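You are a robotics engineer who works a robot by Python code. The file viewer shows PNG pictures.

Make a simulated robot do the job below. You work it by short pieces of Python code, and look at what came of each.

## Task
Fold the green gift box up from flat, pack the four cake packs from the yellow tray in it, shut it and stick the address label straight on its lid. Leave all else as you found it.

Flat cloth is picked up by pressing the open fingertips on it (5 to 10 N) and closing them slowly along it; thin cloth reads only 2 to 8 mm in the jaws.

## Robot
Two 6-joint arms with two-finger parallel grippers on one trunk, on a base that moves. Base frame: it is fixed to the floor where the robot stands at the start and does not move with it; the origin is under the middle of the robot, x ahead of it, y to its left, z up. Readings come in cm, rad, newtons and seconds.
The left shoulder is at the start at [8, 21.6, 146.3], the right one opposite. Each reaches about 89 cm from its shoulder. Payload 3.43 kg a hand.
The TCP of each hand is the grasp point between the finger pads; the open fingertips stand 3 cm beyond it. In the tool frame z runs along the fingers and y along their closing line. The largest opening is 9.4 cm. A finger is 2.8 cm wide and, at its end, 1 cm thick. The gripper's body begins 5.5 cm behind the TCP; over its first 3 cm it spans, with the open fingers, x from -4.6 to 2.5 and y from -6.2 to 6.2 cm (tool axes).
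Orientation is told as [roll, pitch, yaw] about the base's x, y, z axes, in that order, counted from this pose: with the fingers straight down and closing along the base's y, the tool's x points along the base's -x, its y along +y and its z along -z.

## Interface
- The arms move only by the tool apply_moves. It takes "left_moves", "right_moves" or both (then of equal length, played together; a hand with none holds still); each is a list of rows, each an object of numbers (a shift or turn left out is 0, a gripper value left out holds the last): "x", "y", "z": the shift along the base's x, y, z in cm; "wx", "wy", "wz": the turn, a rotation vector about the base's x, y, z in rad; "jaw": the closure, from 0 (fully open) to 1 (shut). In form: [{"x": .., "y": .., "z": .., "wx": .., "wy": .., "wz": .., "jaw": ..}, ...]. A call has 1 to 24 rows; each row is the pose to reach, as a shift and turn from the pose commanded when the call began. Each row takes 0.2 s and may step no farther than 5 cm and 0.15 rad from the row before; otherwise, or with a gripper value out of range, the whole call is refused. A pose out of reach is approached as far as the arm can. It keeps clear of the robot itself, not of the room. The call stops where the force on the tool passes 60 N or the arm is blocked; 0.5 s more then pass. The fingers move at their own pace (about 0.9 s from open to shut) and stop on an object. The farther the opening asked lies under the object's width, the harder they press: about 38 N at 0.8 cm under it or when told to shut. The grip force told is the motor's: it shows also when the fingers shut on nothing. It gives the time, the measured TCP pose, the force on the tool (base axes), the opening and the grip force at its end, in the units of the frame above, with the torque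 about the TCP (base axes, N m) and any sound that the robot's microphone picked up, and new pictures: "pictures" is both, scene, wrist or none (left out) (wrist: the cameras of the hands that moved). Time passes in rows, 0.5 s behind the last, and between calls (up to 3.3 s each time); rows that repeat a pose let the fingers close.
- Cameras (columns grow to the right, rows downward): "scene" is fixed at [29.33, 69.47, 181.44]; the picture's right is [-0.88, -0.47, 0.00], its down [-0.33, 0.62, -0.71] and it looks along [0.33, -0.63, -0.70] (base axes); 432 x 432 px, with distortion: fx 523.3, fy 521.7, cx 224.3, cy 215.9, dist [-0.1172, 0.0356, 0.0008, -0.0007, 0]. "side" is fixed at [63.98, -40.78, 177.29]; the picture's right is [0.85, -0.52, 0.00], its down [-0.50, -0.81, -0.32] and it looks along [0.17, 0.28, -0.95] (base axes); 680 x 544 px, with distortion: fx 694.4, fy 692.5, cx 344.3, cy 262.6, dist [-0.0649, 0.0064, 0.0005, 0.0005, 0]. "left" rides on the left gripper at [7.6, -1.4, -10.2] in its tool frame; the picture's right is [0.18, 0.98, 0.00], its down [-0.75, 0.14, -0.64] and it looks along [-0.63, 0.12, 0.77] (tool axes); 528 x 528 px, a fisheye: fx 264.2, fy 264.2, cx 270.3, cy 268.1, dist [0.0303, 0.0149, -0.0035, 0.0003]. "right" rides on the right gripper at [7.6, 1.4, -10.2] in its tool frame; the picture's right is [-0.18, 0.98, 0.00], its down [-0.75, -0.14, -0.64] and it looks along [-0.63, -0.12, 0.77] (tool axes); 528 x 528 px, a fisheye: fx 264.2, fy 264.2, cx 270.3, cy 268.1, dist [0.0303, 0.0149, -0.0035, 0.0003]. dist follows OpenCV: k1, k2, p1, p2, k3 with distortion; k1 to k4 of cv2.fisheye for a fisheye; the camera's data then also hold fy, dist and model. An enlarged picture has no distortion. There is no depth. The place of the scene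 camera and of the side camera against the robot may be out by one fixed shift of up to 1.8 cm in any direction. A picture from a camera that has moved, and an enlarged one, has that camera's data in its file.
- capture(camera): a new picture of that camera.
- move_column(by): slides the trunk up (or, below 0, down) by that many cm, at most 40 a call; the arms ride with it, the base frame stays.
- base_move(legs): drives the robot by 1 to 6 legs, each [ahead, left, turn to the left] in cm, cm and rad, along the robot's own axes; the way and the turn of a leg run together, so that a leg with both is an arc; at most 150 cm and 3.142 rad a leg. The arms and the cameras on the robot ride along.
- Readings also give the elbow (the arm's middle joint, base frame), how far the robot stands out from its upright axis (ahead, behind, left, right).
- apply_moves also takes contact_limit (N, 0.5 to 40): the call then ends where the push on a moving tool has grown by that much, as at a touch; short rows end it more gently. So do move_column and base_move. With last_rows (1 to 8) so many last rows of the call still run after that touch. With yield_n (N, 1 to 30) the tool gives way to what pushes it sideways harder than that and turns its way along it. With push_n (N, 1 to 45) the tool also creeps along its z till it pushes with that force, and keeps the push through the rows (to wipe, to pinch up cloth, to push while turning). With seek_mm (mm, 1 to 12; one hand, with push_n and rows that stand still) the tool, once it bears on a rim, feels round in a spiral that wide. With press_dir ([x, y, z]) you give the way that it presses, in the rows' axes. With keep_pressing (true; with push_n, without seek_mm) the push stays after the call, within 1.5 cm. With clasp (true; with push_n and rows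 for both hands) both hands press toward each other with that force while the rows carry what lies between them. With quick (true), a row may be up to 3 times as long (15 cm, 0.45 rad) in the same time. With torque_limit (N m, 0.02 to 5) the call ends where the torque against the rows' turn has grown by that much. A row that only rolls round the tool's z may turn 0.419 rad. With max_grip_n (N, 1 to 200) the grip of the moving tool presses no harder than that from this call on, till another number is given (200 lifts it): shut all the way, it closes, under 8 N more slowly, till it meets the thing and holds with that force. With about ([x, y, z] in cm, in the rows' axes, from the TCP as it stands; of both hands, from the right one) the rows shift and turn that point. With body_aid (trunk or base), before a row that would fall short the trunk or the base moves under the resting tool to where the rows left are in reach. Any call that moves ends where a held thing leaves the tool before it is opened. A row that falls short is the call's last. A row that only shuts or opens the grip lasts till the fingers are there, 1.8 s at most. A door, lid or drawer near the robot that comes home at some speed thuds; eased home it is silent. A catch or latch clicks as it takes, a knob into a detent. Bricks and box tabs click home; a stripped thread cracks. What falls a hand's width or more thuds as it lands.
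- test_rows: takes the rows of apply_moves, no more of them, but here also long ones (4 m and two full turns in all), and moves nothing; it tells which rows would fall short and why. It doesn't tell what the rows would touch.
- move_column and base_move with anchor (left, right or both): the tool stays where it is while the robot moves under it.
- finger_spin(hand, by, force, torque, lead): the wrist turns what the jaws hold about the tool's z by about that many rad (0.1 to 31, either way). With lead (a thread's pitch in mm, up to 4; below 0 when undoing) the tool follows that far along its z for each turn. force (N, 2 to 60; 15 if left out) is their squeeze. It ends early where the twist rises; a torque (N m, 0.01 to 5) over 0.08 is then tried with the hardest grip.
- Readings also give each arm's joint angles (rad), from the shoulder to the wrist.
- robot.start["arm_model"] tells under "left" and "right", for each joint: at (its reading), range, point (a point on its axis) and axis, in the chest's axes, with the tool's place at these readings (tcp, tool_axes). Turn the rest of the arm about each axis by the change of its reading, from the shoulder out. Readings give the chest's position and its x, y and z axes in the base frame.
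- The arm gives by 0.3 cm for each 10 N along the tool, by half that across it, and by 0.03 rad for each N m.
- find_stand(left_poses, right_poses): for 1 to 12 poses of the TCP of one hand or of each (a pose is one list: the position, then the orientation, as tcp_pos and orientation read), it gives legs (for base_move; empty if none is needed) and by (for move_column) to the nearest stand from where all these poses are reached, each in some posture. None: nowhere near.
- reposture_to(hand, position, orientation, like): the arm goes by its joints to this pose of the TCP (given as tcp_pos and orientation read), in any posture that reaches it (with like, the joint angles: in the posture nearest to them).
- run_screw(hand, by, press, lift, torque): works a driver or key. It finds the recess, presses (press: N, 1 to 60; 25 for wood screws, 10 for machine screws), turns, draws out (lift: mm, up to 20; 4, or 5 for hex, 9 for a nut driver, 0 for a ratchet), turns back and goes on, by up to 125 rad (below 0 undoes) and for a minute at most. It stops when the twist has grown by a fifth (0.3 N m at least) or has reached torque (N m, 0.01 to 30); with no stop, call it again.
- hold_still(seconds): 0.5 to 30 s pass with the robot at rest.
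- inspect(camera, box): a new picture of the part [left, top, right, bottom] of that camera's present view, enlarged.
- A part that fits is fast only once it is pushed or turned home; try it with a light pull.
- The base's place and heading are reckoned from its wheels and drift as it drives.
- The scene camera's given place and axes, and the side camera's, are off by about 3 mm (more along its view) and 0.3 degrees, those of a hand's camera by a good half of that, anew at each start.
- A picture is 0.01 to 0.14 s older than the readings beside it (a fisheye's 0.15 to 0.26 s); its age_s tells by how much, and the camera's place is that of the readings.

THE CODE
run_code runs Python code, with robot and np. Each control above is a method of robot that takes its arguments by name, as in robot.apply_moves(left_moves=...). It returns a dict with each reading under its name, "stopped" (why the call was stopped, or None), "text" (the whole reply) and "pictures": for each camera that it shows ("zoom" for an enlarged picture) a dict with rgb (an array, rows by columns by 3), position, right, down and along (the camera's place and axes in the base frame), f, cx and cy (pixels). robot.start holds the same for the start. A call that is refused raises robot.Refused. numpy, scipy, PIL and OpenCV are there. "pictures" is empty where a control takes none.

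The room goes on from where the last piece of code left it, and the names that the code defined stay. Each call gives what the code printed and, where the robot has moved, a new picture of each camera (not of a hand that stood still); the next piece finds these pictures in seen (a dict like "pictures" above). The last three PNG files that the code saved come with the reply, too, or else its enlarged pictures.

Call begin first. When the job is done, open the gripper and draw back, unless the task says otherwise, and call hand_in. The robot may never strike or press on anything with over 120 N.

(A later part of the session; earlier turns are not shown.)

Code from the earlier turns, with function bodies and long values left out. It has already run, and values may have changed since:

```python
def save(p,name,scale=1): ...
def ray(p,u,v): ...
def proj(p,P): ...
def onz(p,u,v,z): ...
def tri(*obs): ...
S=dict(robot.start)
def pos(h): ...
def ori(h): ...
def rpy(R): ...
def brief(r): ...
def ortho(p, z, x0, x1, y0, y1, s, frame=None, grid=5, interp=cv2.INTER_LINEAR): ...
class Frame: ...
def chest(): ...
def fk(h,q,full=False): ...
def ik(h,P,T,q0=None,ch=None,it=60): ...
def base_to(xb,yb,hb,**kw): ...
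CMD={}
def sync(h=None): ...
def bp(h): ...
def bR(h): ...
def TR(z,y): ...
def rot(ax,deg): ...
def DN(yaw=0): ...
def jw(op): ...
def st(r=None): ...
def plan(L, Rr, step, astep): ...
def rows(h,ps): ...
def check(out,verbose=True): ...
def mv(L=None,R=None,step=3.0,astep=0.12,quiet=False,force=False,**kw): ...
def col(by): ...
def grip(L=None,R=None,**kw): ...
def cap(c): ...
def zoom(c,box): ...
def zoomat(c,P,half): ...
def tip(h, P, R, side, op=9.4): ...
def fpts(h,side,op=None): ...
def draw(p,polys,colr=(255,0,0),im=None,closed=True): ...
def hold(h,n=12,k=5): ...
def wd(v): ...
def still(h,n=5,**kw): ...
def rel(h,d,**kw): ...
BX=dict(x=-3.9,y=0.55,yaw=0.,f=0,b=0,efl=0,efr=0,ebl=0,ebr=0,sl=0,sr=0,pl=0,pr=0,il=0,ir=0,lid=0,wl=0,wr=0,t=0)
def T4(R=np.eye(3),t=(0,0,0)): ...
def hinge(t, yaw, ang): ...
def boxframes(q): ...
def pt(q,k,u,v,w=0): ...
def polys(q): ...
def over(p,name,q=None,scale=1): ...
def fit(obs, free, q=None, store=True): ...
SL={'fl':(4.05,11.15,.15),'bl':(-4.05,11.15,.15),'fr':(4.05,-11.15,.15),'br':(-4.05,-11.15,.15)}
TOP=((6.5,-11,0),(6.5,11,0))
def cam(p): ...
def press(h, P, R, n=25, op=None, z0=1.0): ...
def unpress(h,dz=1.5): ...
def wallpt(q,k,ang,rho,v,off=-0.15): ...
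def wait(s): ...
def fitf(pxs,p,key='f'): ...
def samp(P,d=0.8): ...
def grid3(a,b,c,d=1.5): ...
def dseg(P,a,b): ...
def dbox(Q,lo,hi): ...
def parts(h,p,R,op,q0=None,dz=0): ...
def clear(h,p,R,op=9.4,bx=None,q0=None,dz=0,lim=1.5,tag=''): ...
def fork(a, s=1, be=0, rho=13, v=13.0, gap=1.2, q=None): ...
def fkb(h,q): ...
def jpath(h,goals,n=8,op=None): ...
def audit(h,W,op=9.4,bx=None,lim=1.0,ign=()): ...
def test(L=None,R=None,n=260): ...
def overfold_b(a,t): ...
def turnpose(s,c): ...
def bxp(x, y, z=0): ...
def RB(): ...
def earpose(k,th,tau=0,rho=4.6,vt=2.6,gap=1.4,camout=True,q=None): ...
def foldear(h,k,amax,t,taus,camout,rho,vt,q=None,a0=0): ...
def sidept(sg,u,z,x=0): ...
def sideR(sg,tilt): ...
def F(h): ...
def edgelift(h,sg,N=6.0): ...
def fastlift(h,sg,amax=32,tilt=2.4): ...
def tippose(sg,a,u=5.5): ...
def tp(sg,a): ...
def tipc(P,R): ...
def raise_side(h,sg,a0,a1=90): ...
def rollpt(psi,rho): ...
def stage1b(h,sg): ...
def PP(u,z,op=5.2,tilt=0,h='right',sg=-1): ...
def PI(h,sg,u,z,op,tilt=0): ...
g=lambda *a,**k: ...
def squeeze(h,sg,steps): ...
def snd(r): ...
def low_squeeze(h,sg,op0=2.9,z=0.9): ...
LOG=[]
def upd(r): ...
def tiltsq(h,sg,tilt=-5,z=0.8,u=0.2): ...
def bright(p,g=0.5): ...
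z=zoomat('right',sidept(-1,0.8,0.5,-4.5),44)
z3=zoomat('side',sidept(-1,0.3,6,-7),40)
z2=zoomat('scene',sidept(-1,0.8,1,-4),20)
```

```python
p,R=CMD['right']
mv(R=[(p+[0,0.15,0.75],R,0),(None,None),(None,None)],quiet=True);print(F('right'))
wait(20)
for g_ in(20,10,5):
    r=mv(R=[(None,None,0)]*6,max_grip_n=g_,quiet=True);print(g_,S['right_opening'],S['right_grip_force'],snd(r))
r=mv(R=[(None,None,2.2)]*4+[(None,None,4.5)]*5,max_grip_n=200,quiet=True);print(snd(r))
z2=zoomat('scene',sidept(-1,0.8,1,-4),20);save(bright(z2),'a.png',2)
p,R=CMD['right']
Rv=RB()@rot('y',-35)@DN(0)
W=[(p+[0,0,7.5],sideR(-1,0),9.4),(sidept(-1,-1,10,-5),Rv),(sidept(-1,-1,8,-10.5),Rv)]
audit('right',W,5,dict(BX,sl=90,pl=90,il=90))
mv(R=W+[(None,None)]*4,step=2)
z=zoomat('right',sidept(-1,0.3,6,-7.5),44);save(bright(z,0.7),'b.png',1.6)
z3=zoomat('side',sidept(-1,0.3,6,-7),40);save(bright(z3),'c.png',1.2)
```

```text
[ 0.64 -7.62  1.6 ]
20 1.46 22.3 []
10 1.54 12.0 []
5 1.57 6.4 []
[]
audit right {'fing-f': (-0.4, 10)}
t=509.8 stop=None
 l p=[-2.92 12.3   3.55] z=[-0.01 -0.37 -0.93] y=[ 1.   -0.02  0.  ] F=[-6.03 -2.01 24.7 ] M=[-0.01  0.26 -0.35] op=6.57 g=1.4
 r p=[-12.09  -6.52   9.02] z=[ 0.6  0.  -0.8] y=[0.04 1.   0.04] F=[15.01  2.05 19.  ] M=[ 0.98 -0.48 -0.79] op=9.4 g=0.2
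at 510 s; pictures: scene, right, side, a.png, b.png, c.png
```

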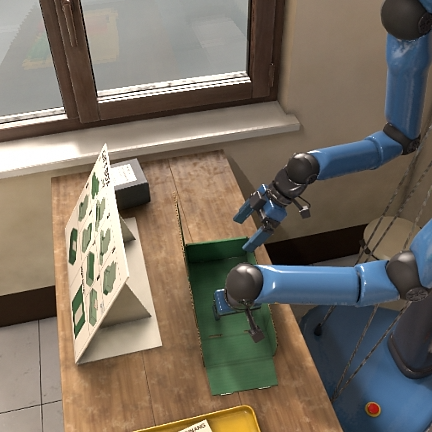

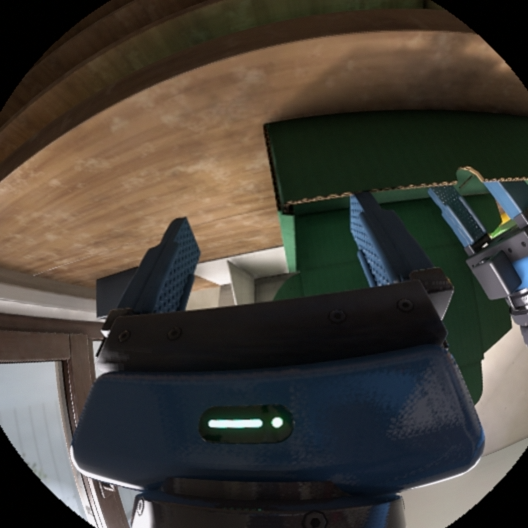

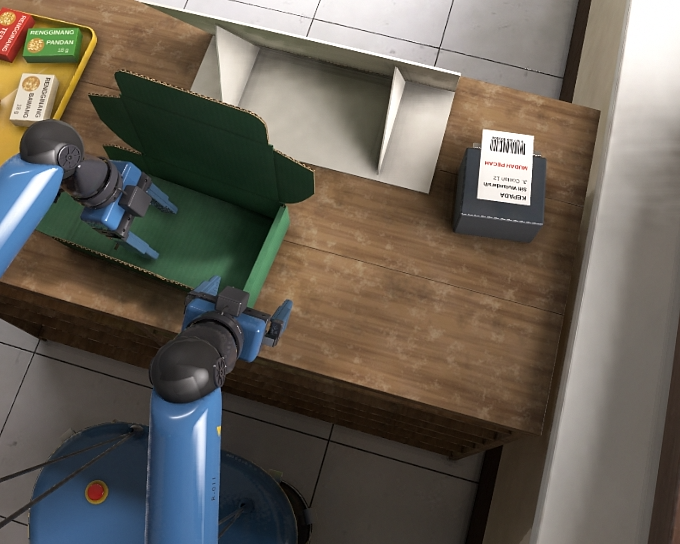

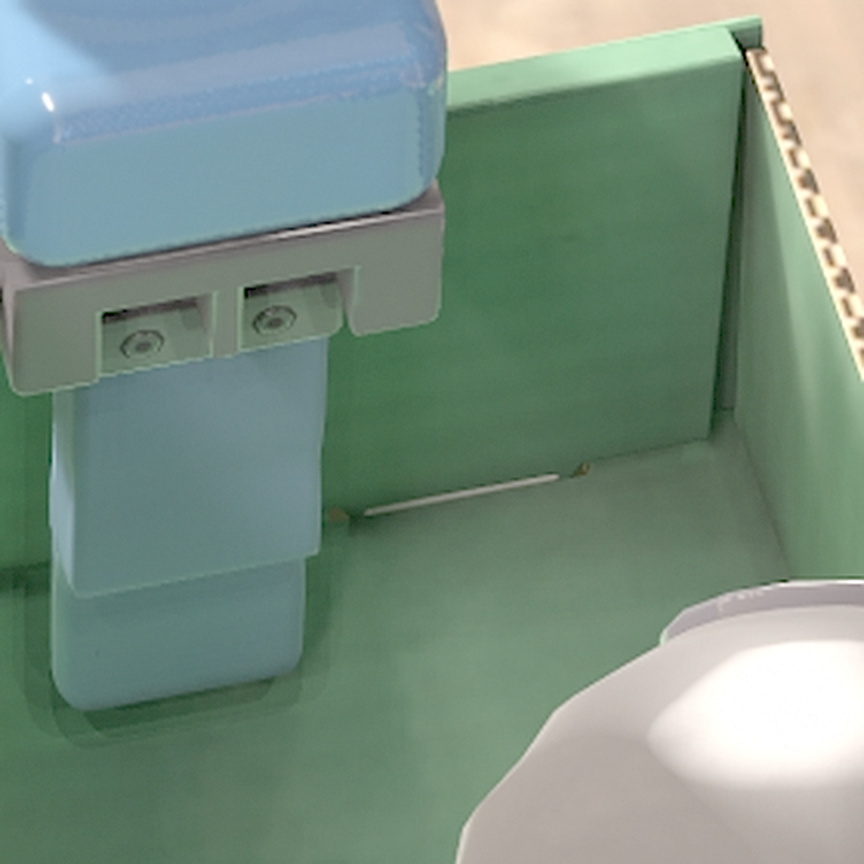

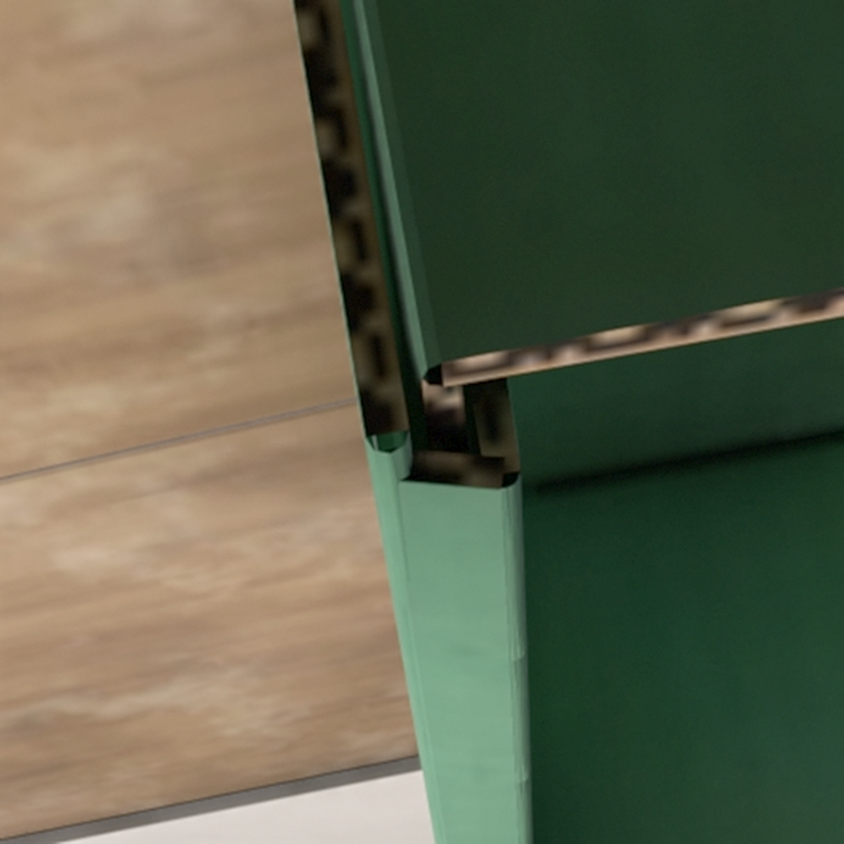

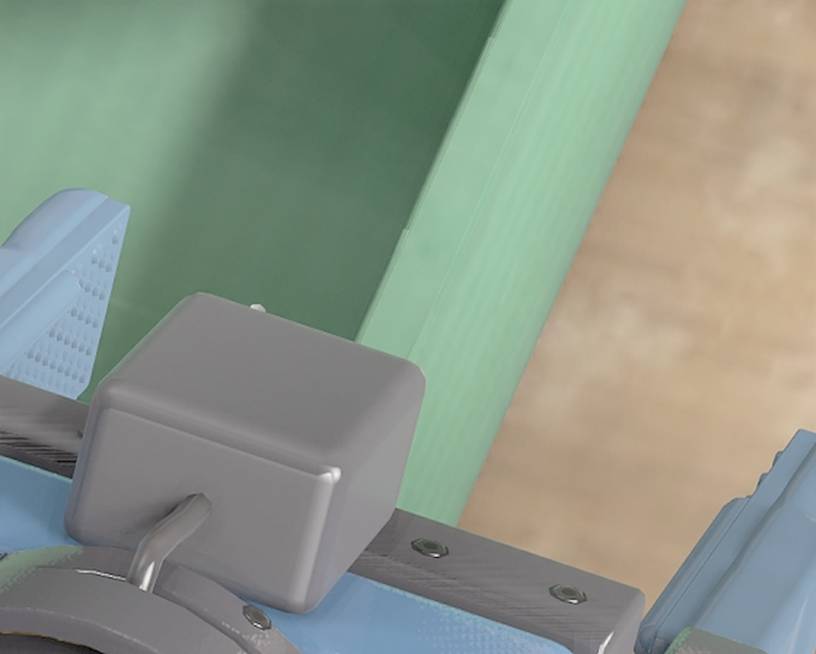

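```python
sync('right');p,R=CMD['right']
mv(R=[(p+[0,0,2.5],R),(p+[0,-12,7],R)]+[(None,None)]*3,step=1)
BX.update(sl=90,pl=75,il=104,b=89,lid=-3)
def go(L=None,R=None,opL=None,opR=None,ok=(),bx=None,lim=0.8,**kw):
    bad={}
    for h,W,op in(('left',L,opL),('right',R,opR)):
        if W is not None:
            w=audit(h,[x for x in W],S[h+'_opening'] if op is None else op,bx,lim=lim)
            bad.update({k:v for k,v in w.items() if not any(k.startswith(o) for o in ok)})
    if bad: raise RuntimeError(f'audit {bad}')
    return mv(L=L,R=R,**kw)
zs=zoomat('side',[-2,3,3],150);over(zs,'a.png',scale=1.5)
z2=zoomat('scene',sidept(-1,0.8,1,0),36);over(bright(z2),'b.png',scale=2)
```

```text
t=514.3 stop=None
 l p=[-2.95 12.28  3.55] z=[-0.01 -0.37 -0.93] y=[ 1.   -0.03 -0.  ] F=[-6.2  -1.02 25.6 ] M=[ 0.01  0.28 -0.34] op=6.56 g=0.8
 r p=[-12.55 -18.62  15.09] z=[ 0.57 -0.01 -0.82] y=[ 0.02  1.   -0.  ] F=[-0.27 -0.29  0.4 ] M=[-0.01  0.01  0.02] op=9.4 g=0.1
at 514 s; pictures: scene, right, side, a.png, b.png
```

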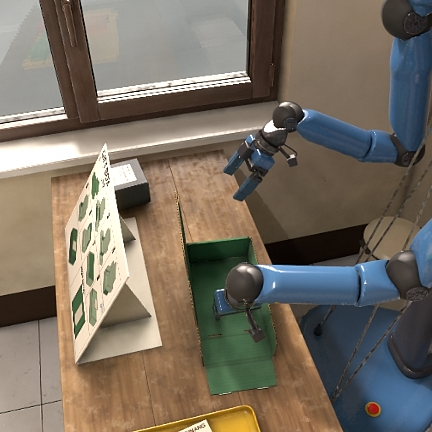

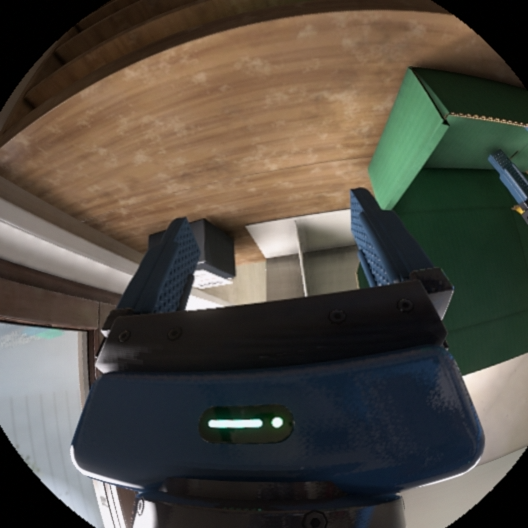

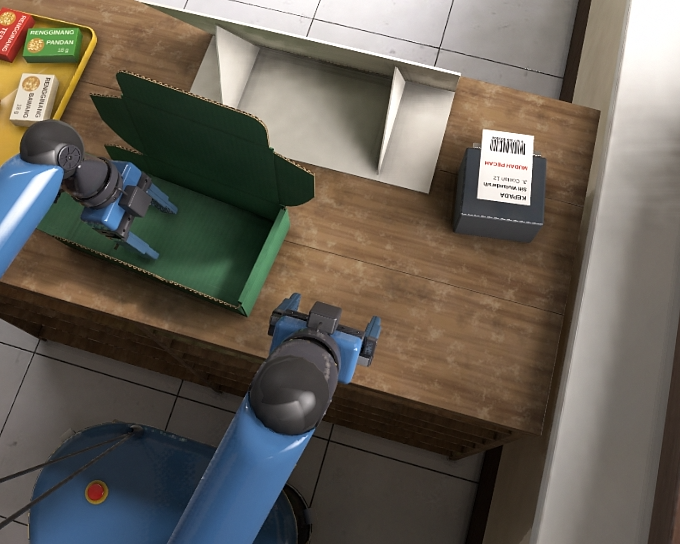

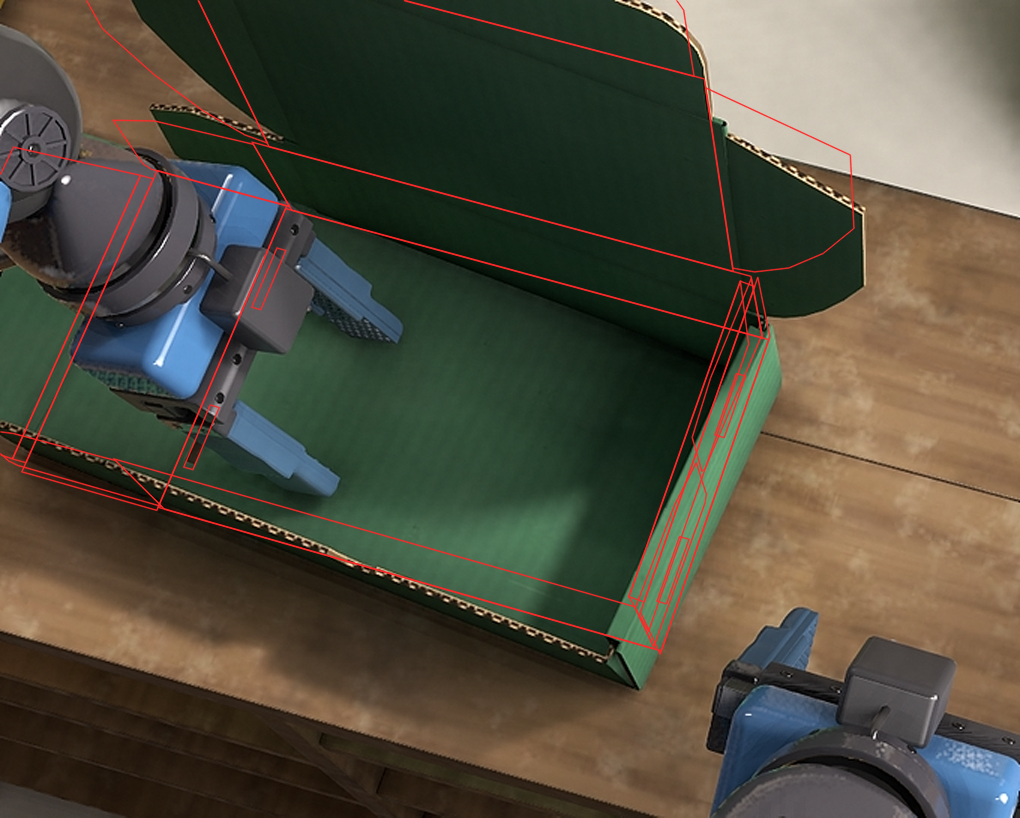

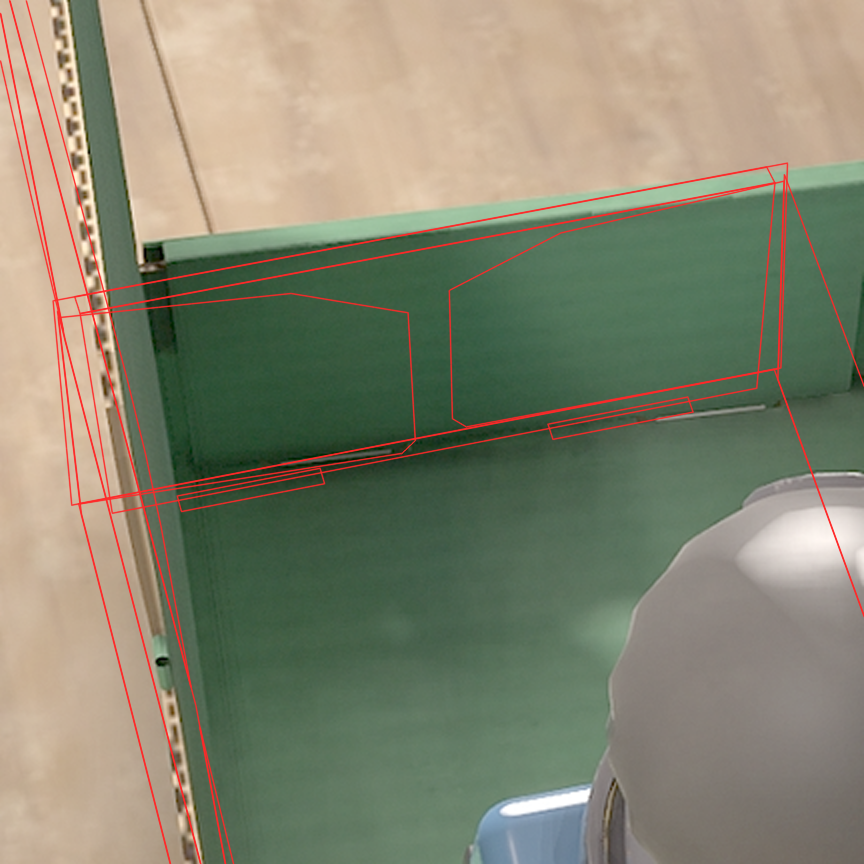

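```python
s=1.5
fit([(zs,'sl',(0,-7.8,-0.15),(638/s,688/s)),(zs,'f',TOP,(610/s,658/s)),(zs,'f',TOP,(120/s,470/s)),(zs,'sl',(6.5,-7.8,0),(610/s,641/s)),(zs,'sl',(6.5,7.8,0),(770/s,326/s)),(z2,'sl',(6.5,7.8,0),(146/2,246/2))],['x','y','yaw'])
unpress('left',1.0)
RHL=RB()@rot('x',-22)@DN(-90);PHL=bxp(-0.8,5.5)
press('left',PHL,RHL,26,z0=1.4)
def spinepose(sg,z,u=1.7):
    Rs=RB()@DN(-90*sg);return (tipc(sidept(sg,u,z,-0.7),Rs),Rs,5.5)
p,R,_=spinepose(-1,7.8)
go(R=[(p+[-2,-5,4],rot('y',-15)@DN(50),5.5),(p+[0,0,1.5],R),(p,R)]+[(None,None)]*3,step=2)
over(cap('right'),'a.png',scale=1.7)
z2=zoomat('scene',sidept(-1,0.8,2,0),40);over(bright(z2),'b.png',scale=2)
```

```text
{'x': -3.16, 'y': 5.65, 'yaw': 174.64} rms 0.229
press left [-3.07 12.31  3.57] [ 1.28 -2.72 27.  ] None
audit right {}
t=521.3 stop=None
 l p=[-3.07 12.31  3.57] z=[-0.03 -0.37 -0.93] y=[ 1.   -0.07  0.  ] F=[ 0.02 -3.32 26.1 ] M=[-0.03  0.33  0.24] op=6.48 g=0.1
 r p=[-5.41 -4.15  9.94] z=[ 0.01 -0.04 -1.  ] y=[-1.    0.05 -0.01] F=[ 0.37 -0.63  2.  ] M=[-0.    0.03  0.04] op=5.49 g=0.0
at 521 s; pictures: scene, right, side, a.png, b.png
```

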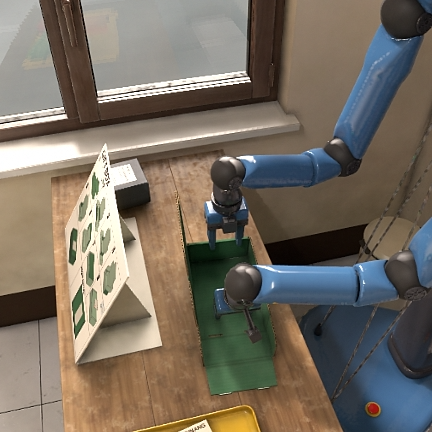

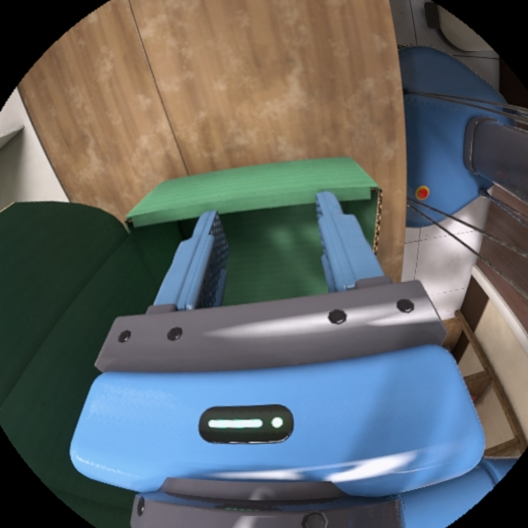

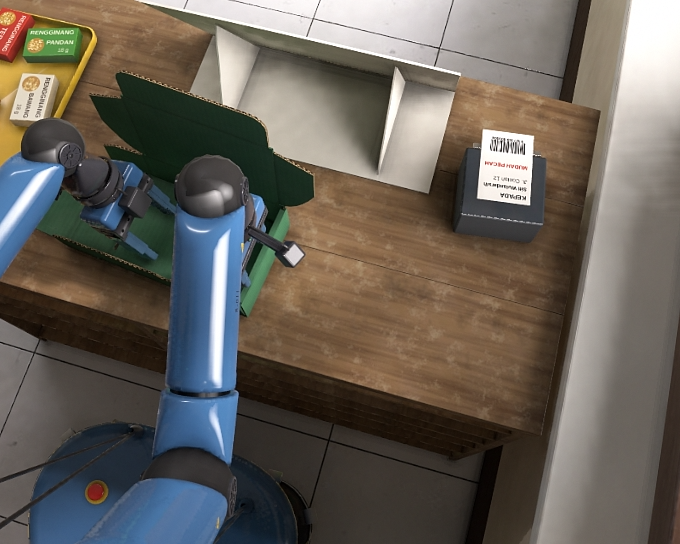

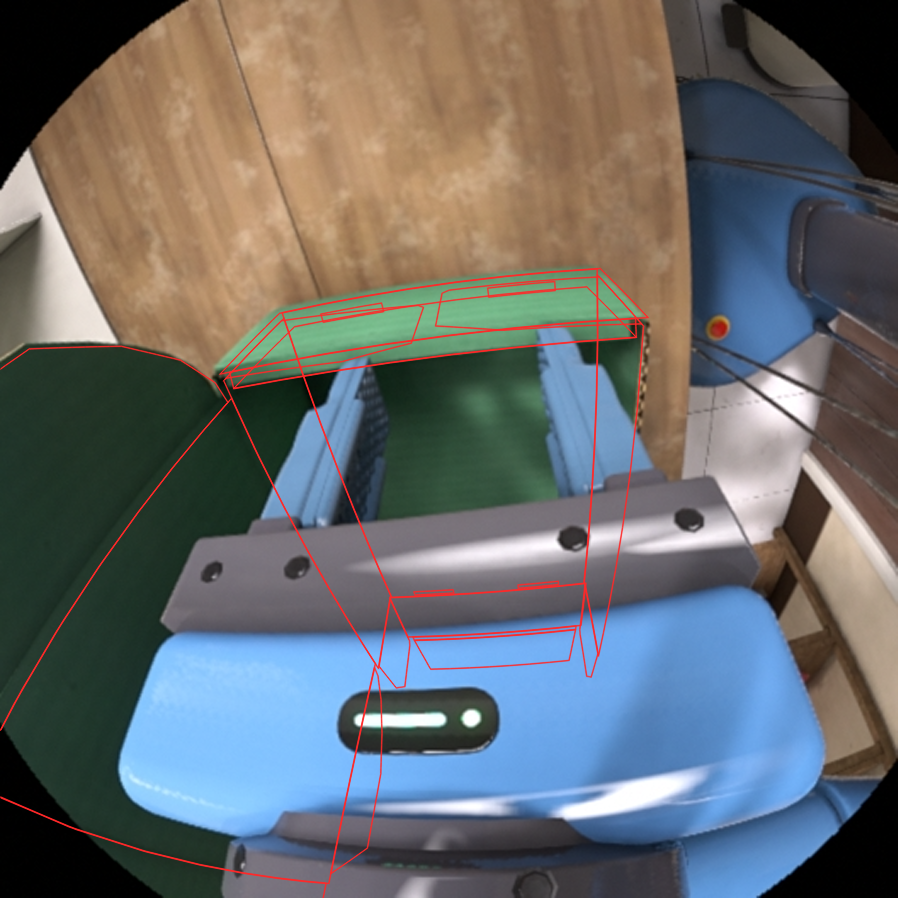

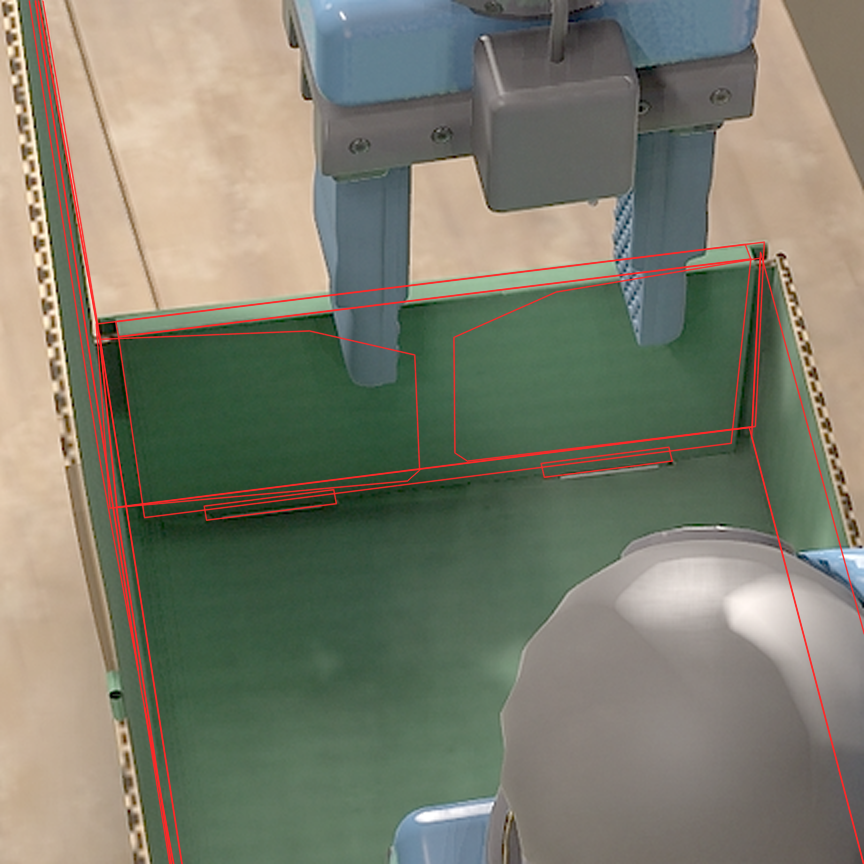

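```python
sync('right');rel('right',[0,0,1.0]);still('right',3);sync('right')
p,R,_=spinepose(-1,7.4,1.6)
mv(R=[(p,R)]+[(None,None)]*2,quiet=True)
for n in(8,18,30):
    r=mv(R=[(None,None)]*7,push_n=n,quiet=True);print(n,bp('right'),F('right'),r['stopped'],snd(r))
z2=zoomat('scene',sidept(-1,0.8,2,0),40);save(bright(z2),'b.png',2)
```

```text
r p [-5.42 -4.38 10.77] cmd [-5.41 -4.15 10.94] F [0.06 0.5  0.7 ] M [-0.03  0.01  0.01] None
  ** extra {'heard': 'click, click'}
8 [-4.79 -4.39  9.88] [ 0.37 -0.48  5.9 ] None ['heard: click, click']
18 [-4.88 -4.25  9.82] [-1.46  1.52 18.9 ] None []
30 [-4.81 -4.42  9.71] [-2.67 -0.64 28.9 ] None []
at 529 s; pictures: scene, right, side, b.png
```

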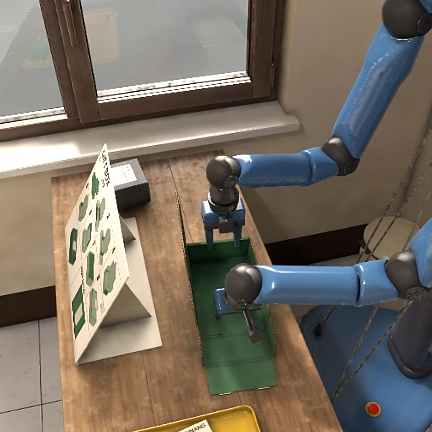

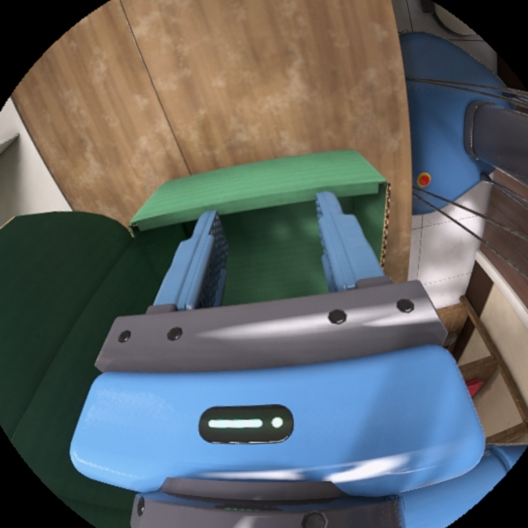

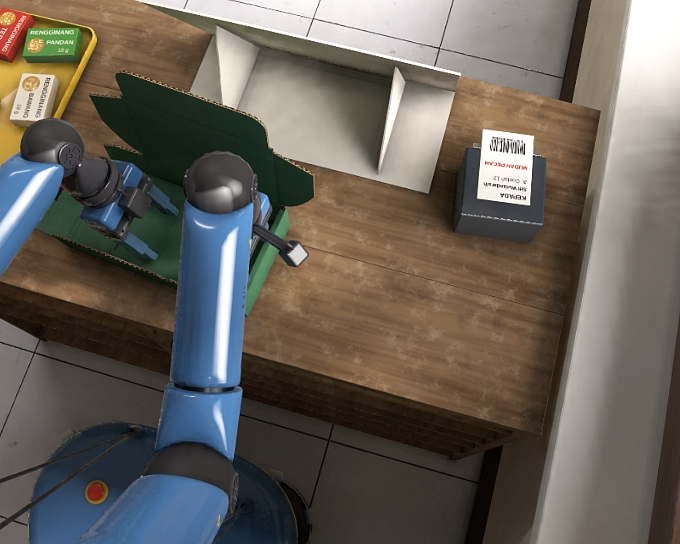

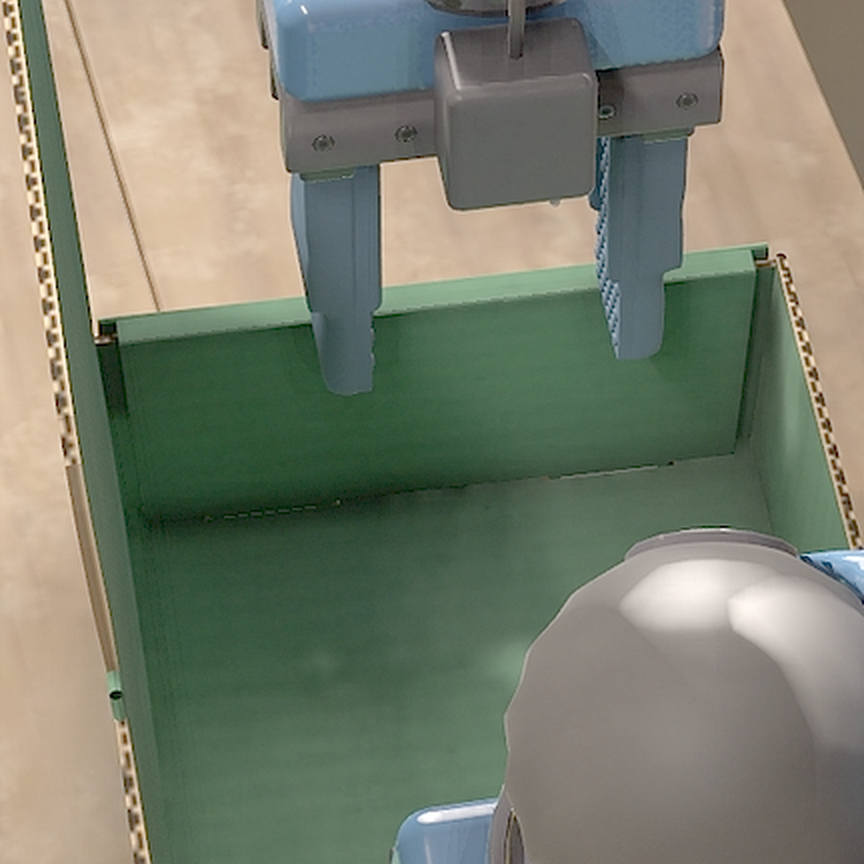

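```python
def unpress(h,dz=1.5):
    sync(h);rel(h,[0,0,dz+0.9],step=0.5);mv(**{'L' if h=='left' else 'R':[(None,None)]*2},quiet=True);sync(h)
unpress('right',1.0)
BX.update(sl=90,pl=90,il=90,efl=90,ebl=90,f=87)
unpress('left',1.0)
go(L=[(CMD['left'][0]+[-1,3,10],rot('y',-12)@CMD['left'][1]),([-4,30,15],rot('y',-18)@DN(-60))],quiet=True)
RHR=RB()@rot('x',18)@DN(90);PHR=bxp(-0.8,-4.5)
go(R=[(tipc(PHR+[0,-2,8.5],RHR),RHR,6.5),(tipc(PHR+[0,0,2],RHR),RHR)],quiet=True)
press('right',PHR,RHR,26,z0=1.4)
still('left',3)
pl=cap('left');over(pl,'a.png',scale=1.7)
zs=zoomat('side',[-2,14,3],120);over(zs,'b.png',scale=1.5)
z2=zoomat('scene',[-2,8,3],70);over(bright(z2,.8),'c.png',scale=2)
```

```text
audit left {}
audit right {}
press right [-4.35  0.31  3.46] [-3.09 -0.94 27.1 ] None
l p [-3.76 29.92 15.1 ] cmd [-4. 30. 15.] F [ 0.64 -0.05 -0.4 ] M [-0.02  0.04 -0.02] None
at 541 s; pictures: scene, right, left, side, a.png, b.png, c.png
```

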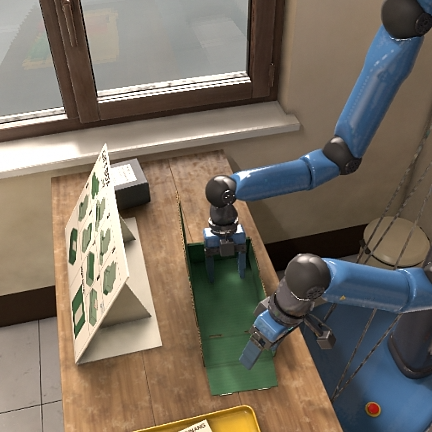

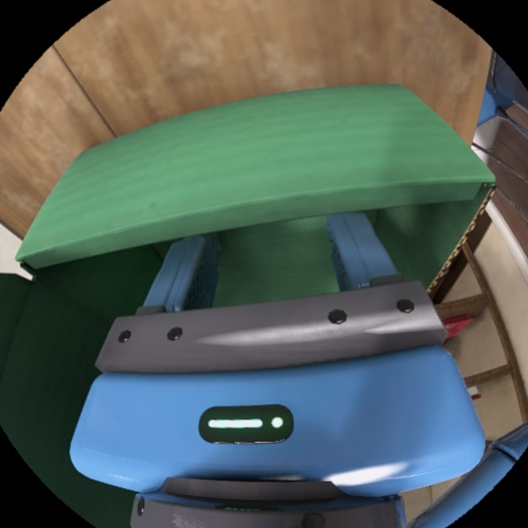

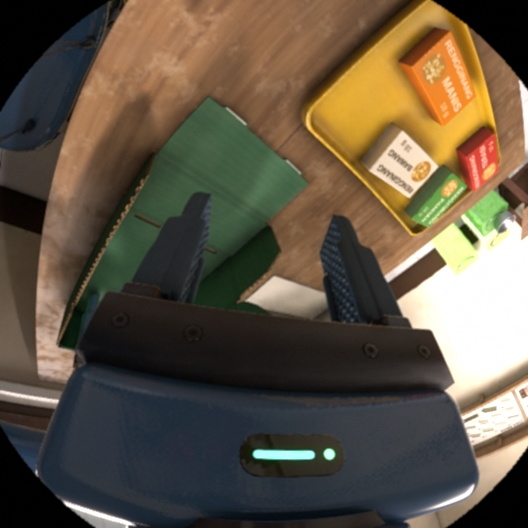

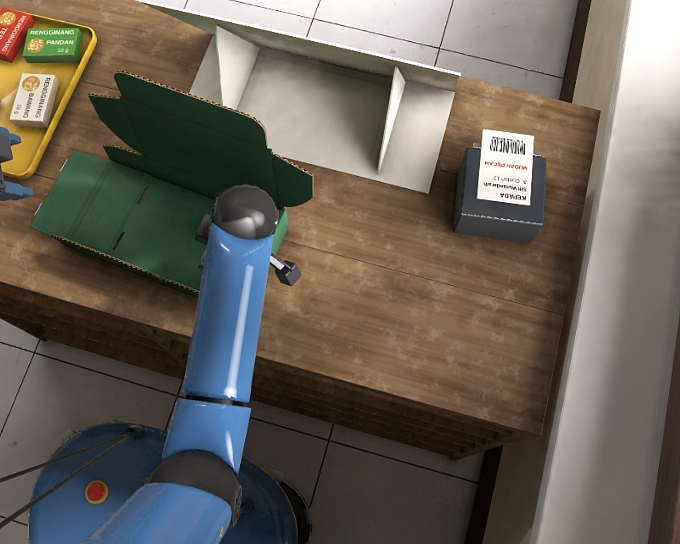

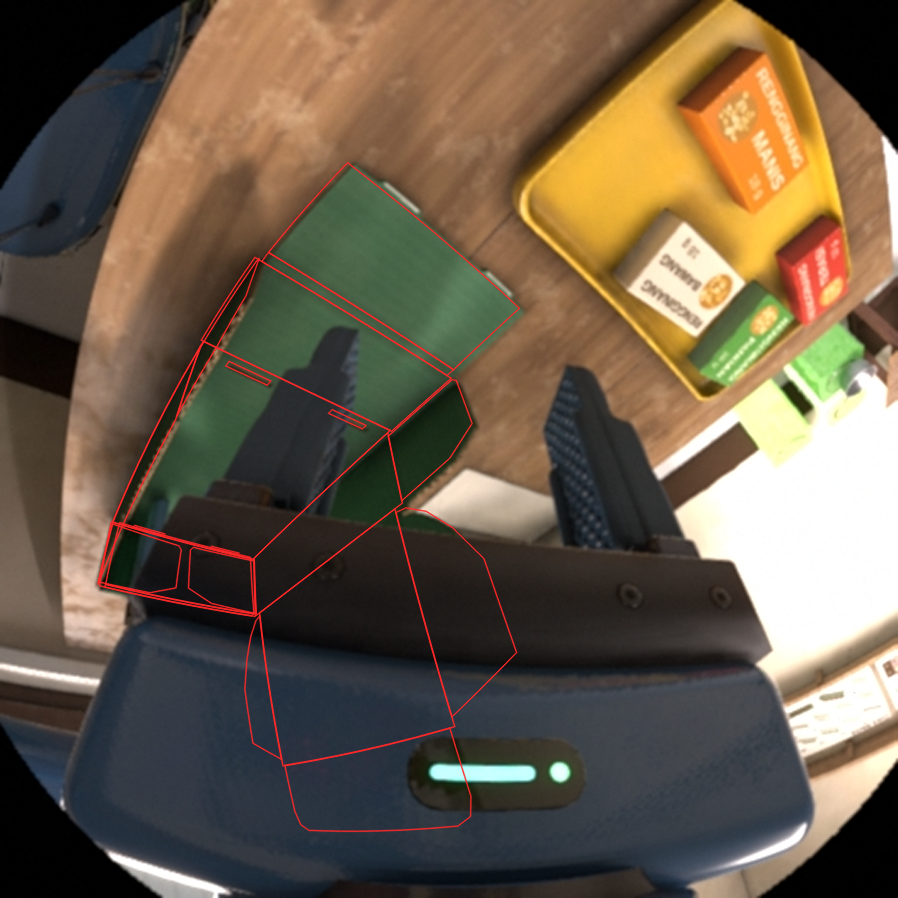

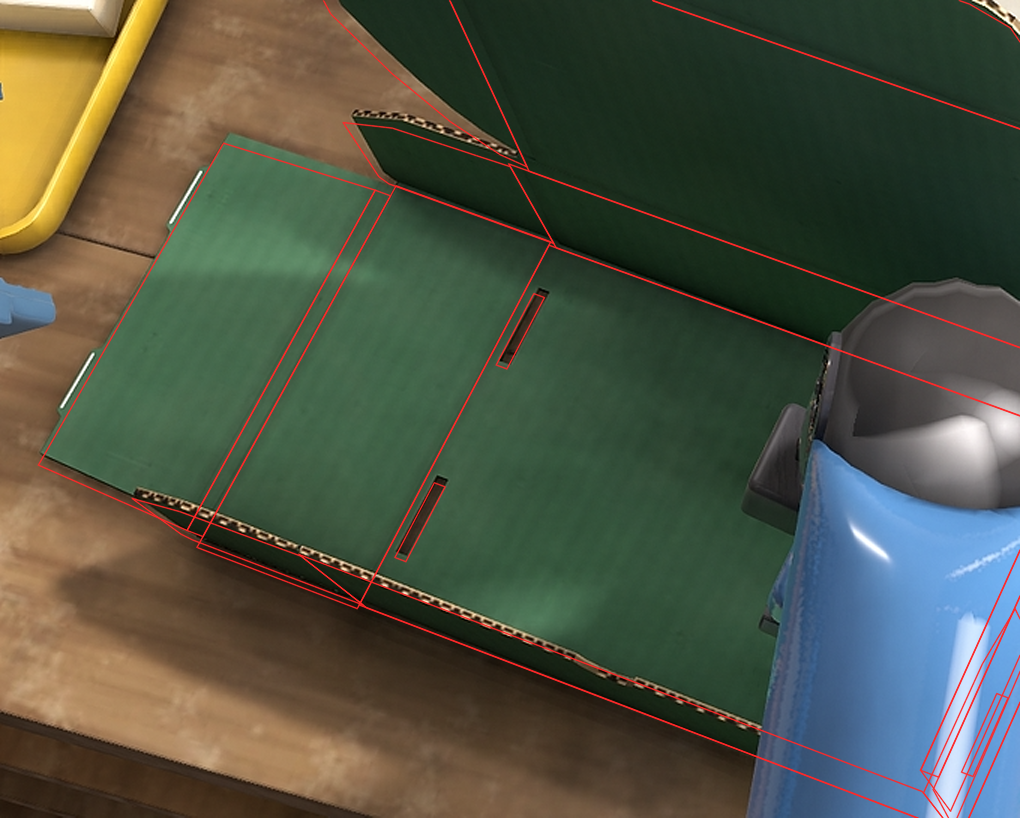

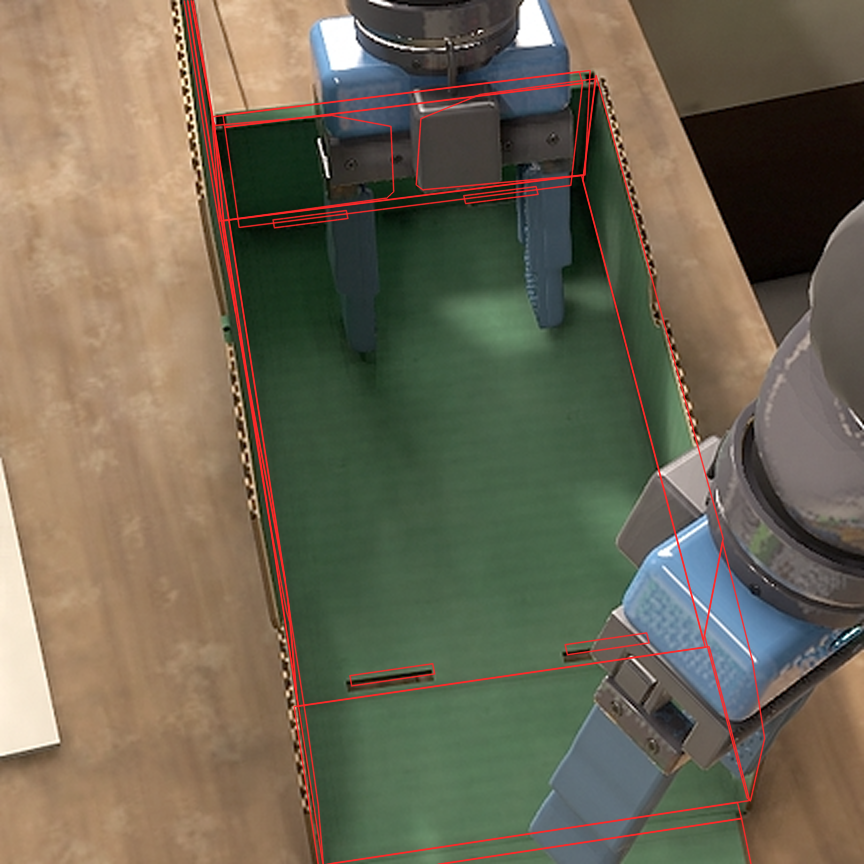

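```python
s=1.5
fit([(zs,'base',SL['br'],(523/s,328/s)),(zs,'base',SL['fr'],(422/s,519/s)),(zs,'ir',(6.3,-7.05,.15),(229/s,133/s)),(zs,'ir',(6.3,7.05,.15),(42/s,455/s)),
     (z2,'base',SL['br'],(390/2,679/2)),(z2,'sl',(6.5,-7.8,0),(594/2,74/2)),(zs,'f',TOP,(400/s,584/s)),(zs,'ebr',(7.2,-4.8,0),(355/s,114/s))],['x','y','yaw','f','b'])
p,R=earpose('ebr',0,36,rho=4.8,vt=3.2,gap=0.6)
go(L=[(p-R[:,2]*9+[-1,0,1],R,4),(p-R[:,2]*6,R,4),(p,R,4)]+[(None,None)]*3,step=2)
over(cap('left'),'a.png',scale=1.7)
for th,tau in((30,35),(60,30),(90,25),(110,25),(127,25)):
    p,R=earpose('ebr',th,tau,rho=4.8,vt=3.2);q=clear('left',p,R,1.4,dict(BX,ebr=th),tag=th)
```

```text
{'x': -3.18, 'y': 5.64, 'yaw': 173.8, 'f': 88.62, 'b': 86.21} rms 0.073
audit left {}
t=544.2 stop=None
 l p=[ 6.91 22.69  5.65] z=[-0.12 -0.58 -0.81] y=[ 0.99 -0.11 -0.06] F=[-0.28 -0.01  0.2 ] M=[-0.    0.04  0.01] op=4.06 g=0.0
 r p=[-4.34  0.32  3.46] z=[ 0.03  0.3  -0.95] y=[-1.    0.09 -0.  ] F=[-3.92 -1.38 26.2 ] M=[-0.14  0.31  0.  ] op=6.5 g=0.0
30 l err 0.0 [ 0.06  0.28  1.36  0.56 -1.47 -1.19] fing-ebr:0.3
60 l err 0.0 [-0.11  0.12  1.61  0.25 -1.34 -0.51] fing-ebr:0.3
90 l err 0.0 [-0.32  0.14  1.61 -0.08 -1.4   0.22] fing-ebr:0.3
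110 l err 0.0 [-0.43  0.21  1.52 -0.25 -1.45  0.67] 
127 l err 0.0 [-0.49  0.31  1.38 -0.35 -1.52  1.02] fing-ebr:0.3
at 544 s; pictures: scene, left, side, a.png
```

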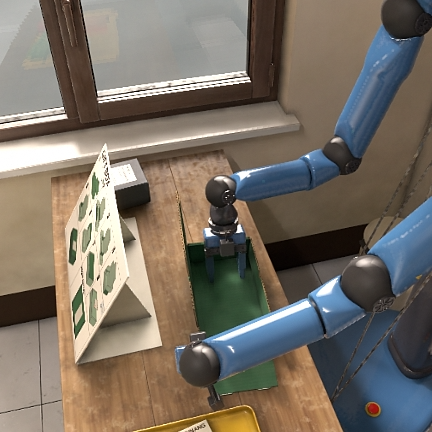

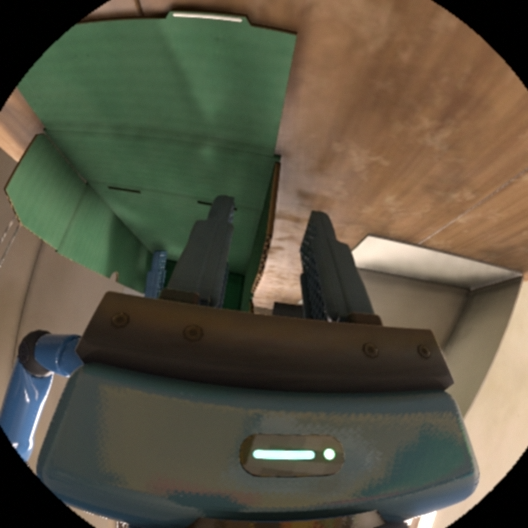

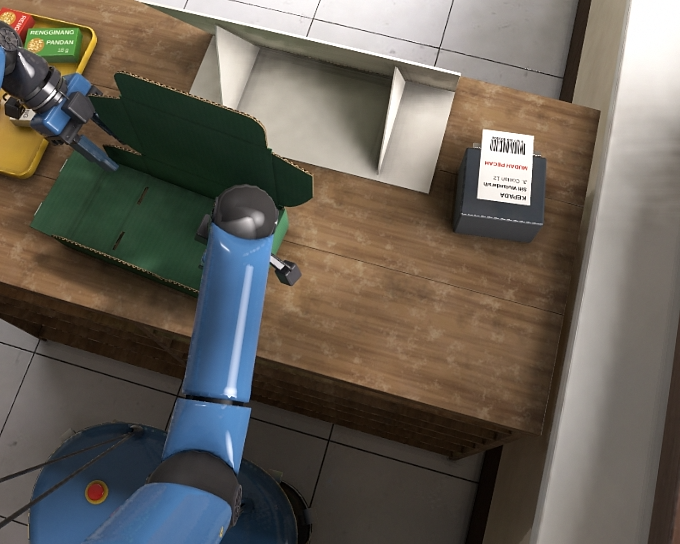

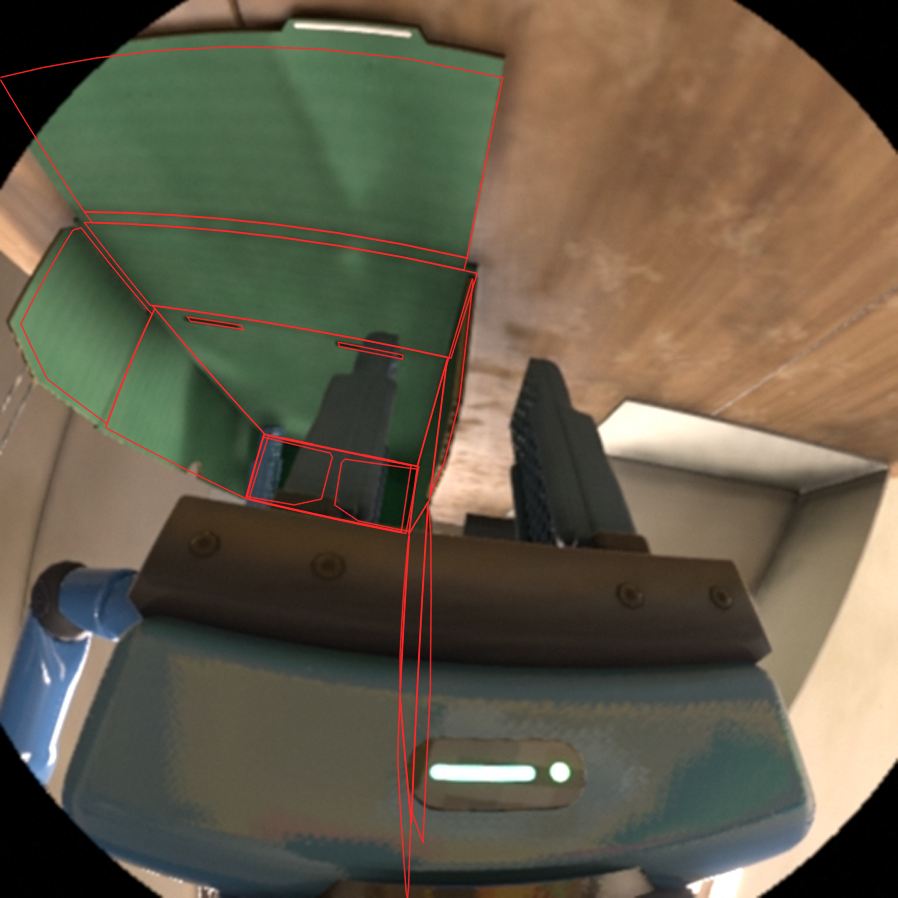

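```python
f=foldear('left','ebr',126,3.0,[36,35,30,25,25],True,4.8,3.2,dict(BX,b=88.5))
BX['ebr']=91;BX['b']=88
over(cap('left'),'a.png',scale=1.7)
p0,R0_=CMD['left']
p,R=earpose('efr',0,0,camout=False,gap=0.6)
go(L=[(p0+[-2,0,6],R0_),(p+[0,0,7],rot('y',-14)@R,4),(p,R,4)]+[(None,None)]*2,step=2,quiet=True)
f=foldear('left','efr',122,2.5,[0,0,0,0,0],False,4.6,2.6,dict(BX,f=89))
BX['efr']=91
p0,R0_=CMD['left']
go(L=[(p0+[0,0,6.5],rot('y',-10)@RB()@DN(0)),(bxp(0.5,14,13),rot('y',-10)@RB()@DN(0),9.4)]+[(None,None)]*4,step=2)
over(cap('left'),'b.png',scale=1.7)
over(zoomat('side',[-2,14,3],100),'c.png',scale=1.5)
```

```text
t=550.5 stop=None
 l p=[ 0.78 12.83  6.12] z=[ 0.35  0.21 -0.91] y=[-0.49  0.87  0.01] F=[-0.51  0.62  0.  ] M=[-0.01 -0.    0.02] op=1.45 g=0.5
 r p=[-4.34  0.32  3.46] z=[ 0.03  0.3  -0.95] y=[-1.    0.09 -0.  ] F=[-3.22 -1.22 25.3 ] M=[-0.14  0.32 -0.01] op=6.5 g=0.0
t=556.2 stop=None
 l p=[-0.17 16.72  6.13] z=[ 0.41 -0.04 -0.91] y=[0.09 1.   0.  ] F=[-0.9 -0.8  0.2] M=[ 0.01  0.03 -0.01] op=4.05 g=0.1
 r p=[-4.32  0.32  3.46] z=[ 0.03  0.3  -0.95] y=[-1.    0.09 -0.  ] F=[-2.43 -1.55 26.5 ] M=[-0.11  0.26  0.03] op=6.5 g=0.0
audit left {}
t=567.8 stop=None
 l p=[-6.26 14.59  5.78] z=[ 0.02 -0.   -1.  ] y=[0.62 0.78 0.01] F=[ 1.3   1.52 -1.  ] M=[-0.04  0.03  0.02] op=1.44 g=0.5
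 r p=[-4.32  0.32  3.46] z=[ 0.03  0.3  -0.95] y=[-1.    0.09 -0.  ] F=[-2.81 -0.64 26.  ] M=[-0.13  0.29  0.  ] op=6.5 g=0.0
t=573.0 stop=None
 l p=[-5.16 17.2   5.74] z=[ 0.02 -0.   -1.  ] y=[0.12 0.99 0.  ] F=[ 0.01 -0.28 -0.6 ] M=[-0.    0.01  0.04] op=4.05 g=0.1
 r p=[-4.31  0.32  3.46] z=[ 0.03  0.3  -0.95] y=[-1.    0.09 -0.  ] F=[-2.88 -0.58 25.3 ] M=[-0.12  0.34  0.01] op=6.5 g=0.2
audit left {}
t=575.3 stop=None
 l p=[-1.14 19.49 12.94] z=[ 0.18 -0.   -0.98] y=[0.11 0.99 0.02] F=[-0.46  1.26 -1.1 ] M=[-0.01 -0.01  0.02] op=9.42 g=0.0
 r p=[-4.3   0.32  3.46] z=[ 0.03  0.3  -0.95] y=[-1.    0.09 -0.  ] F=[-2.8  -1.07 26.  ] M=[-0.13  0.3   0.01] op=6.5 g=0.0
at 575 s; pictures: scene, left, side, a.png, b.png, c.png
```

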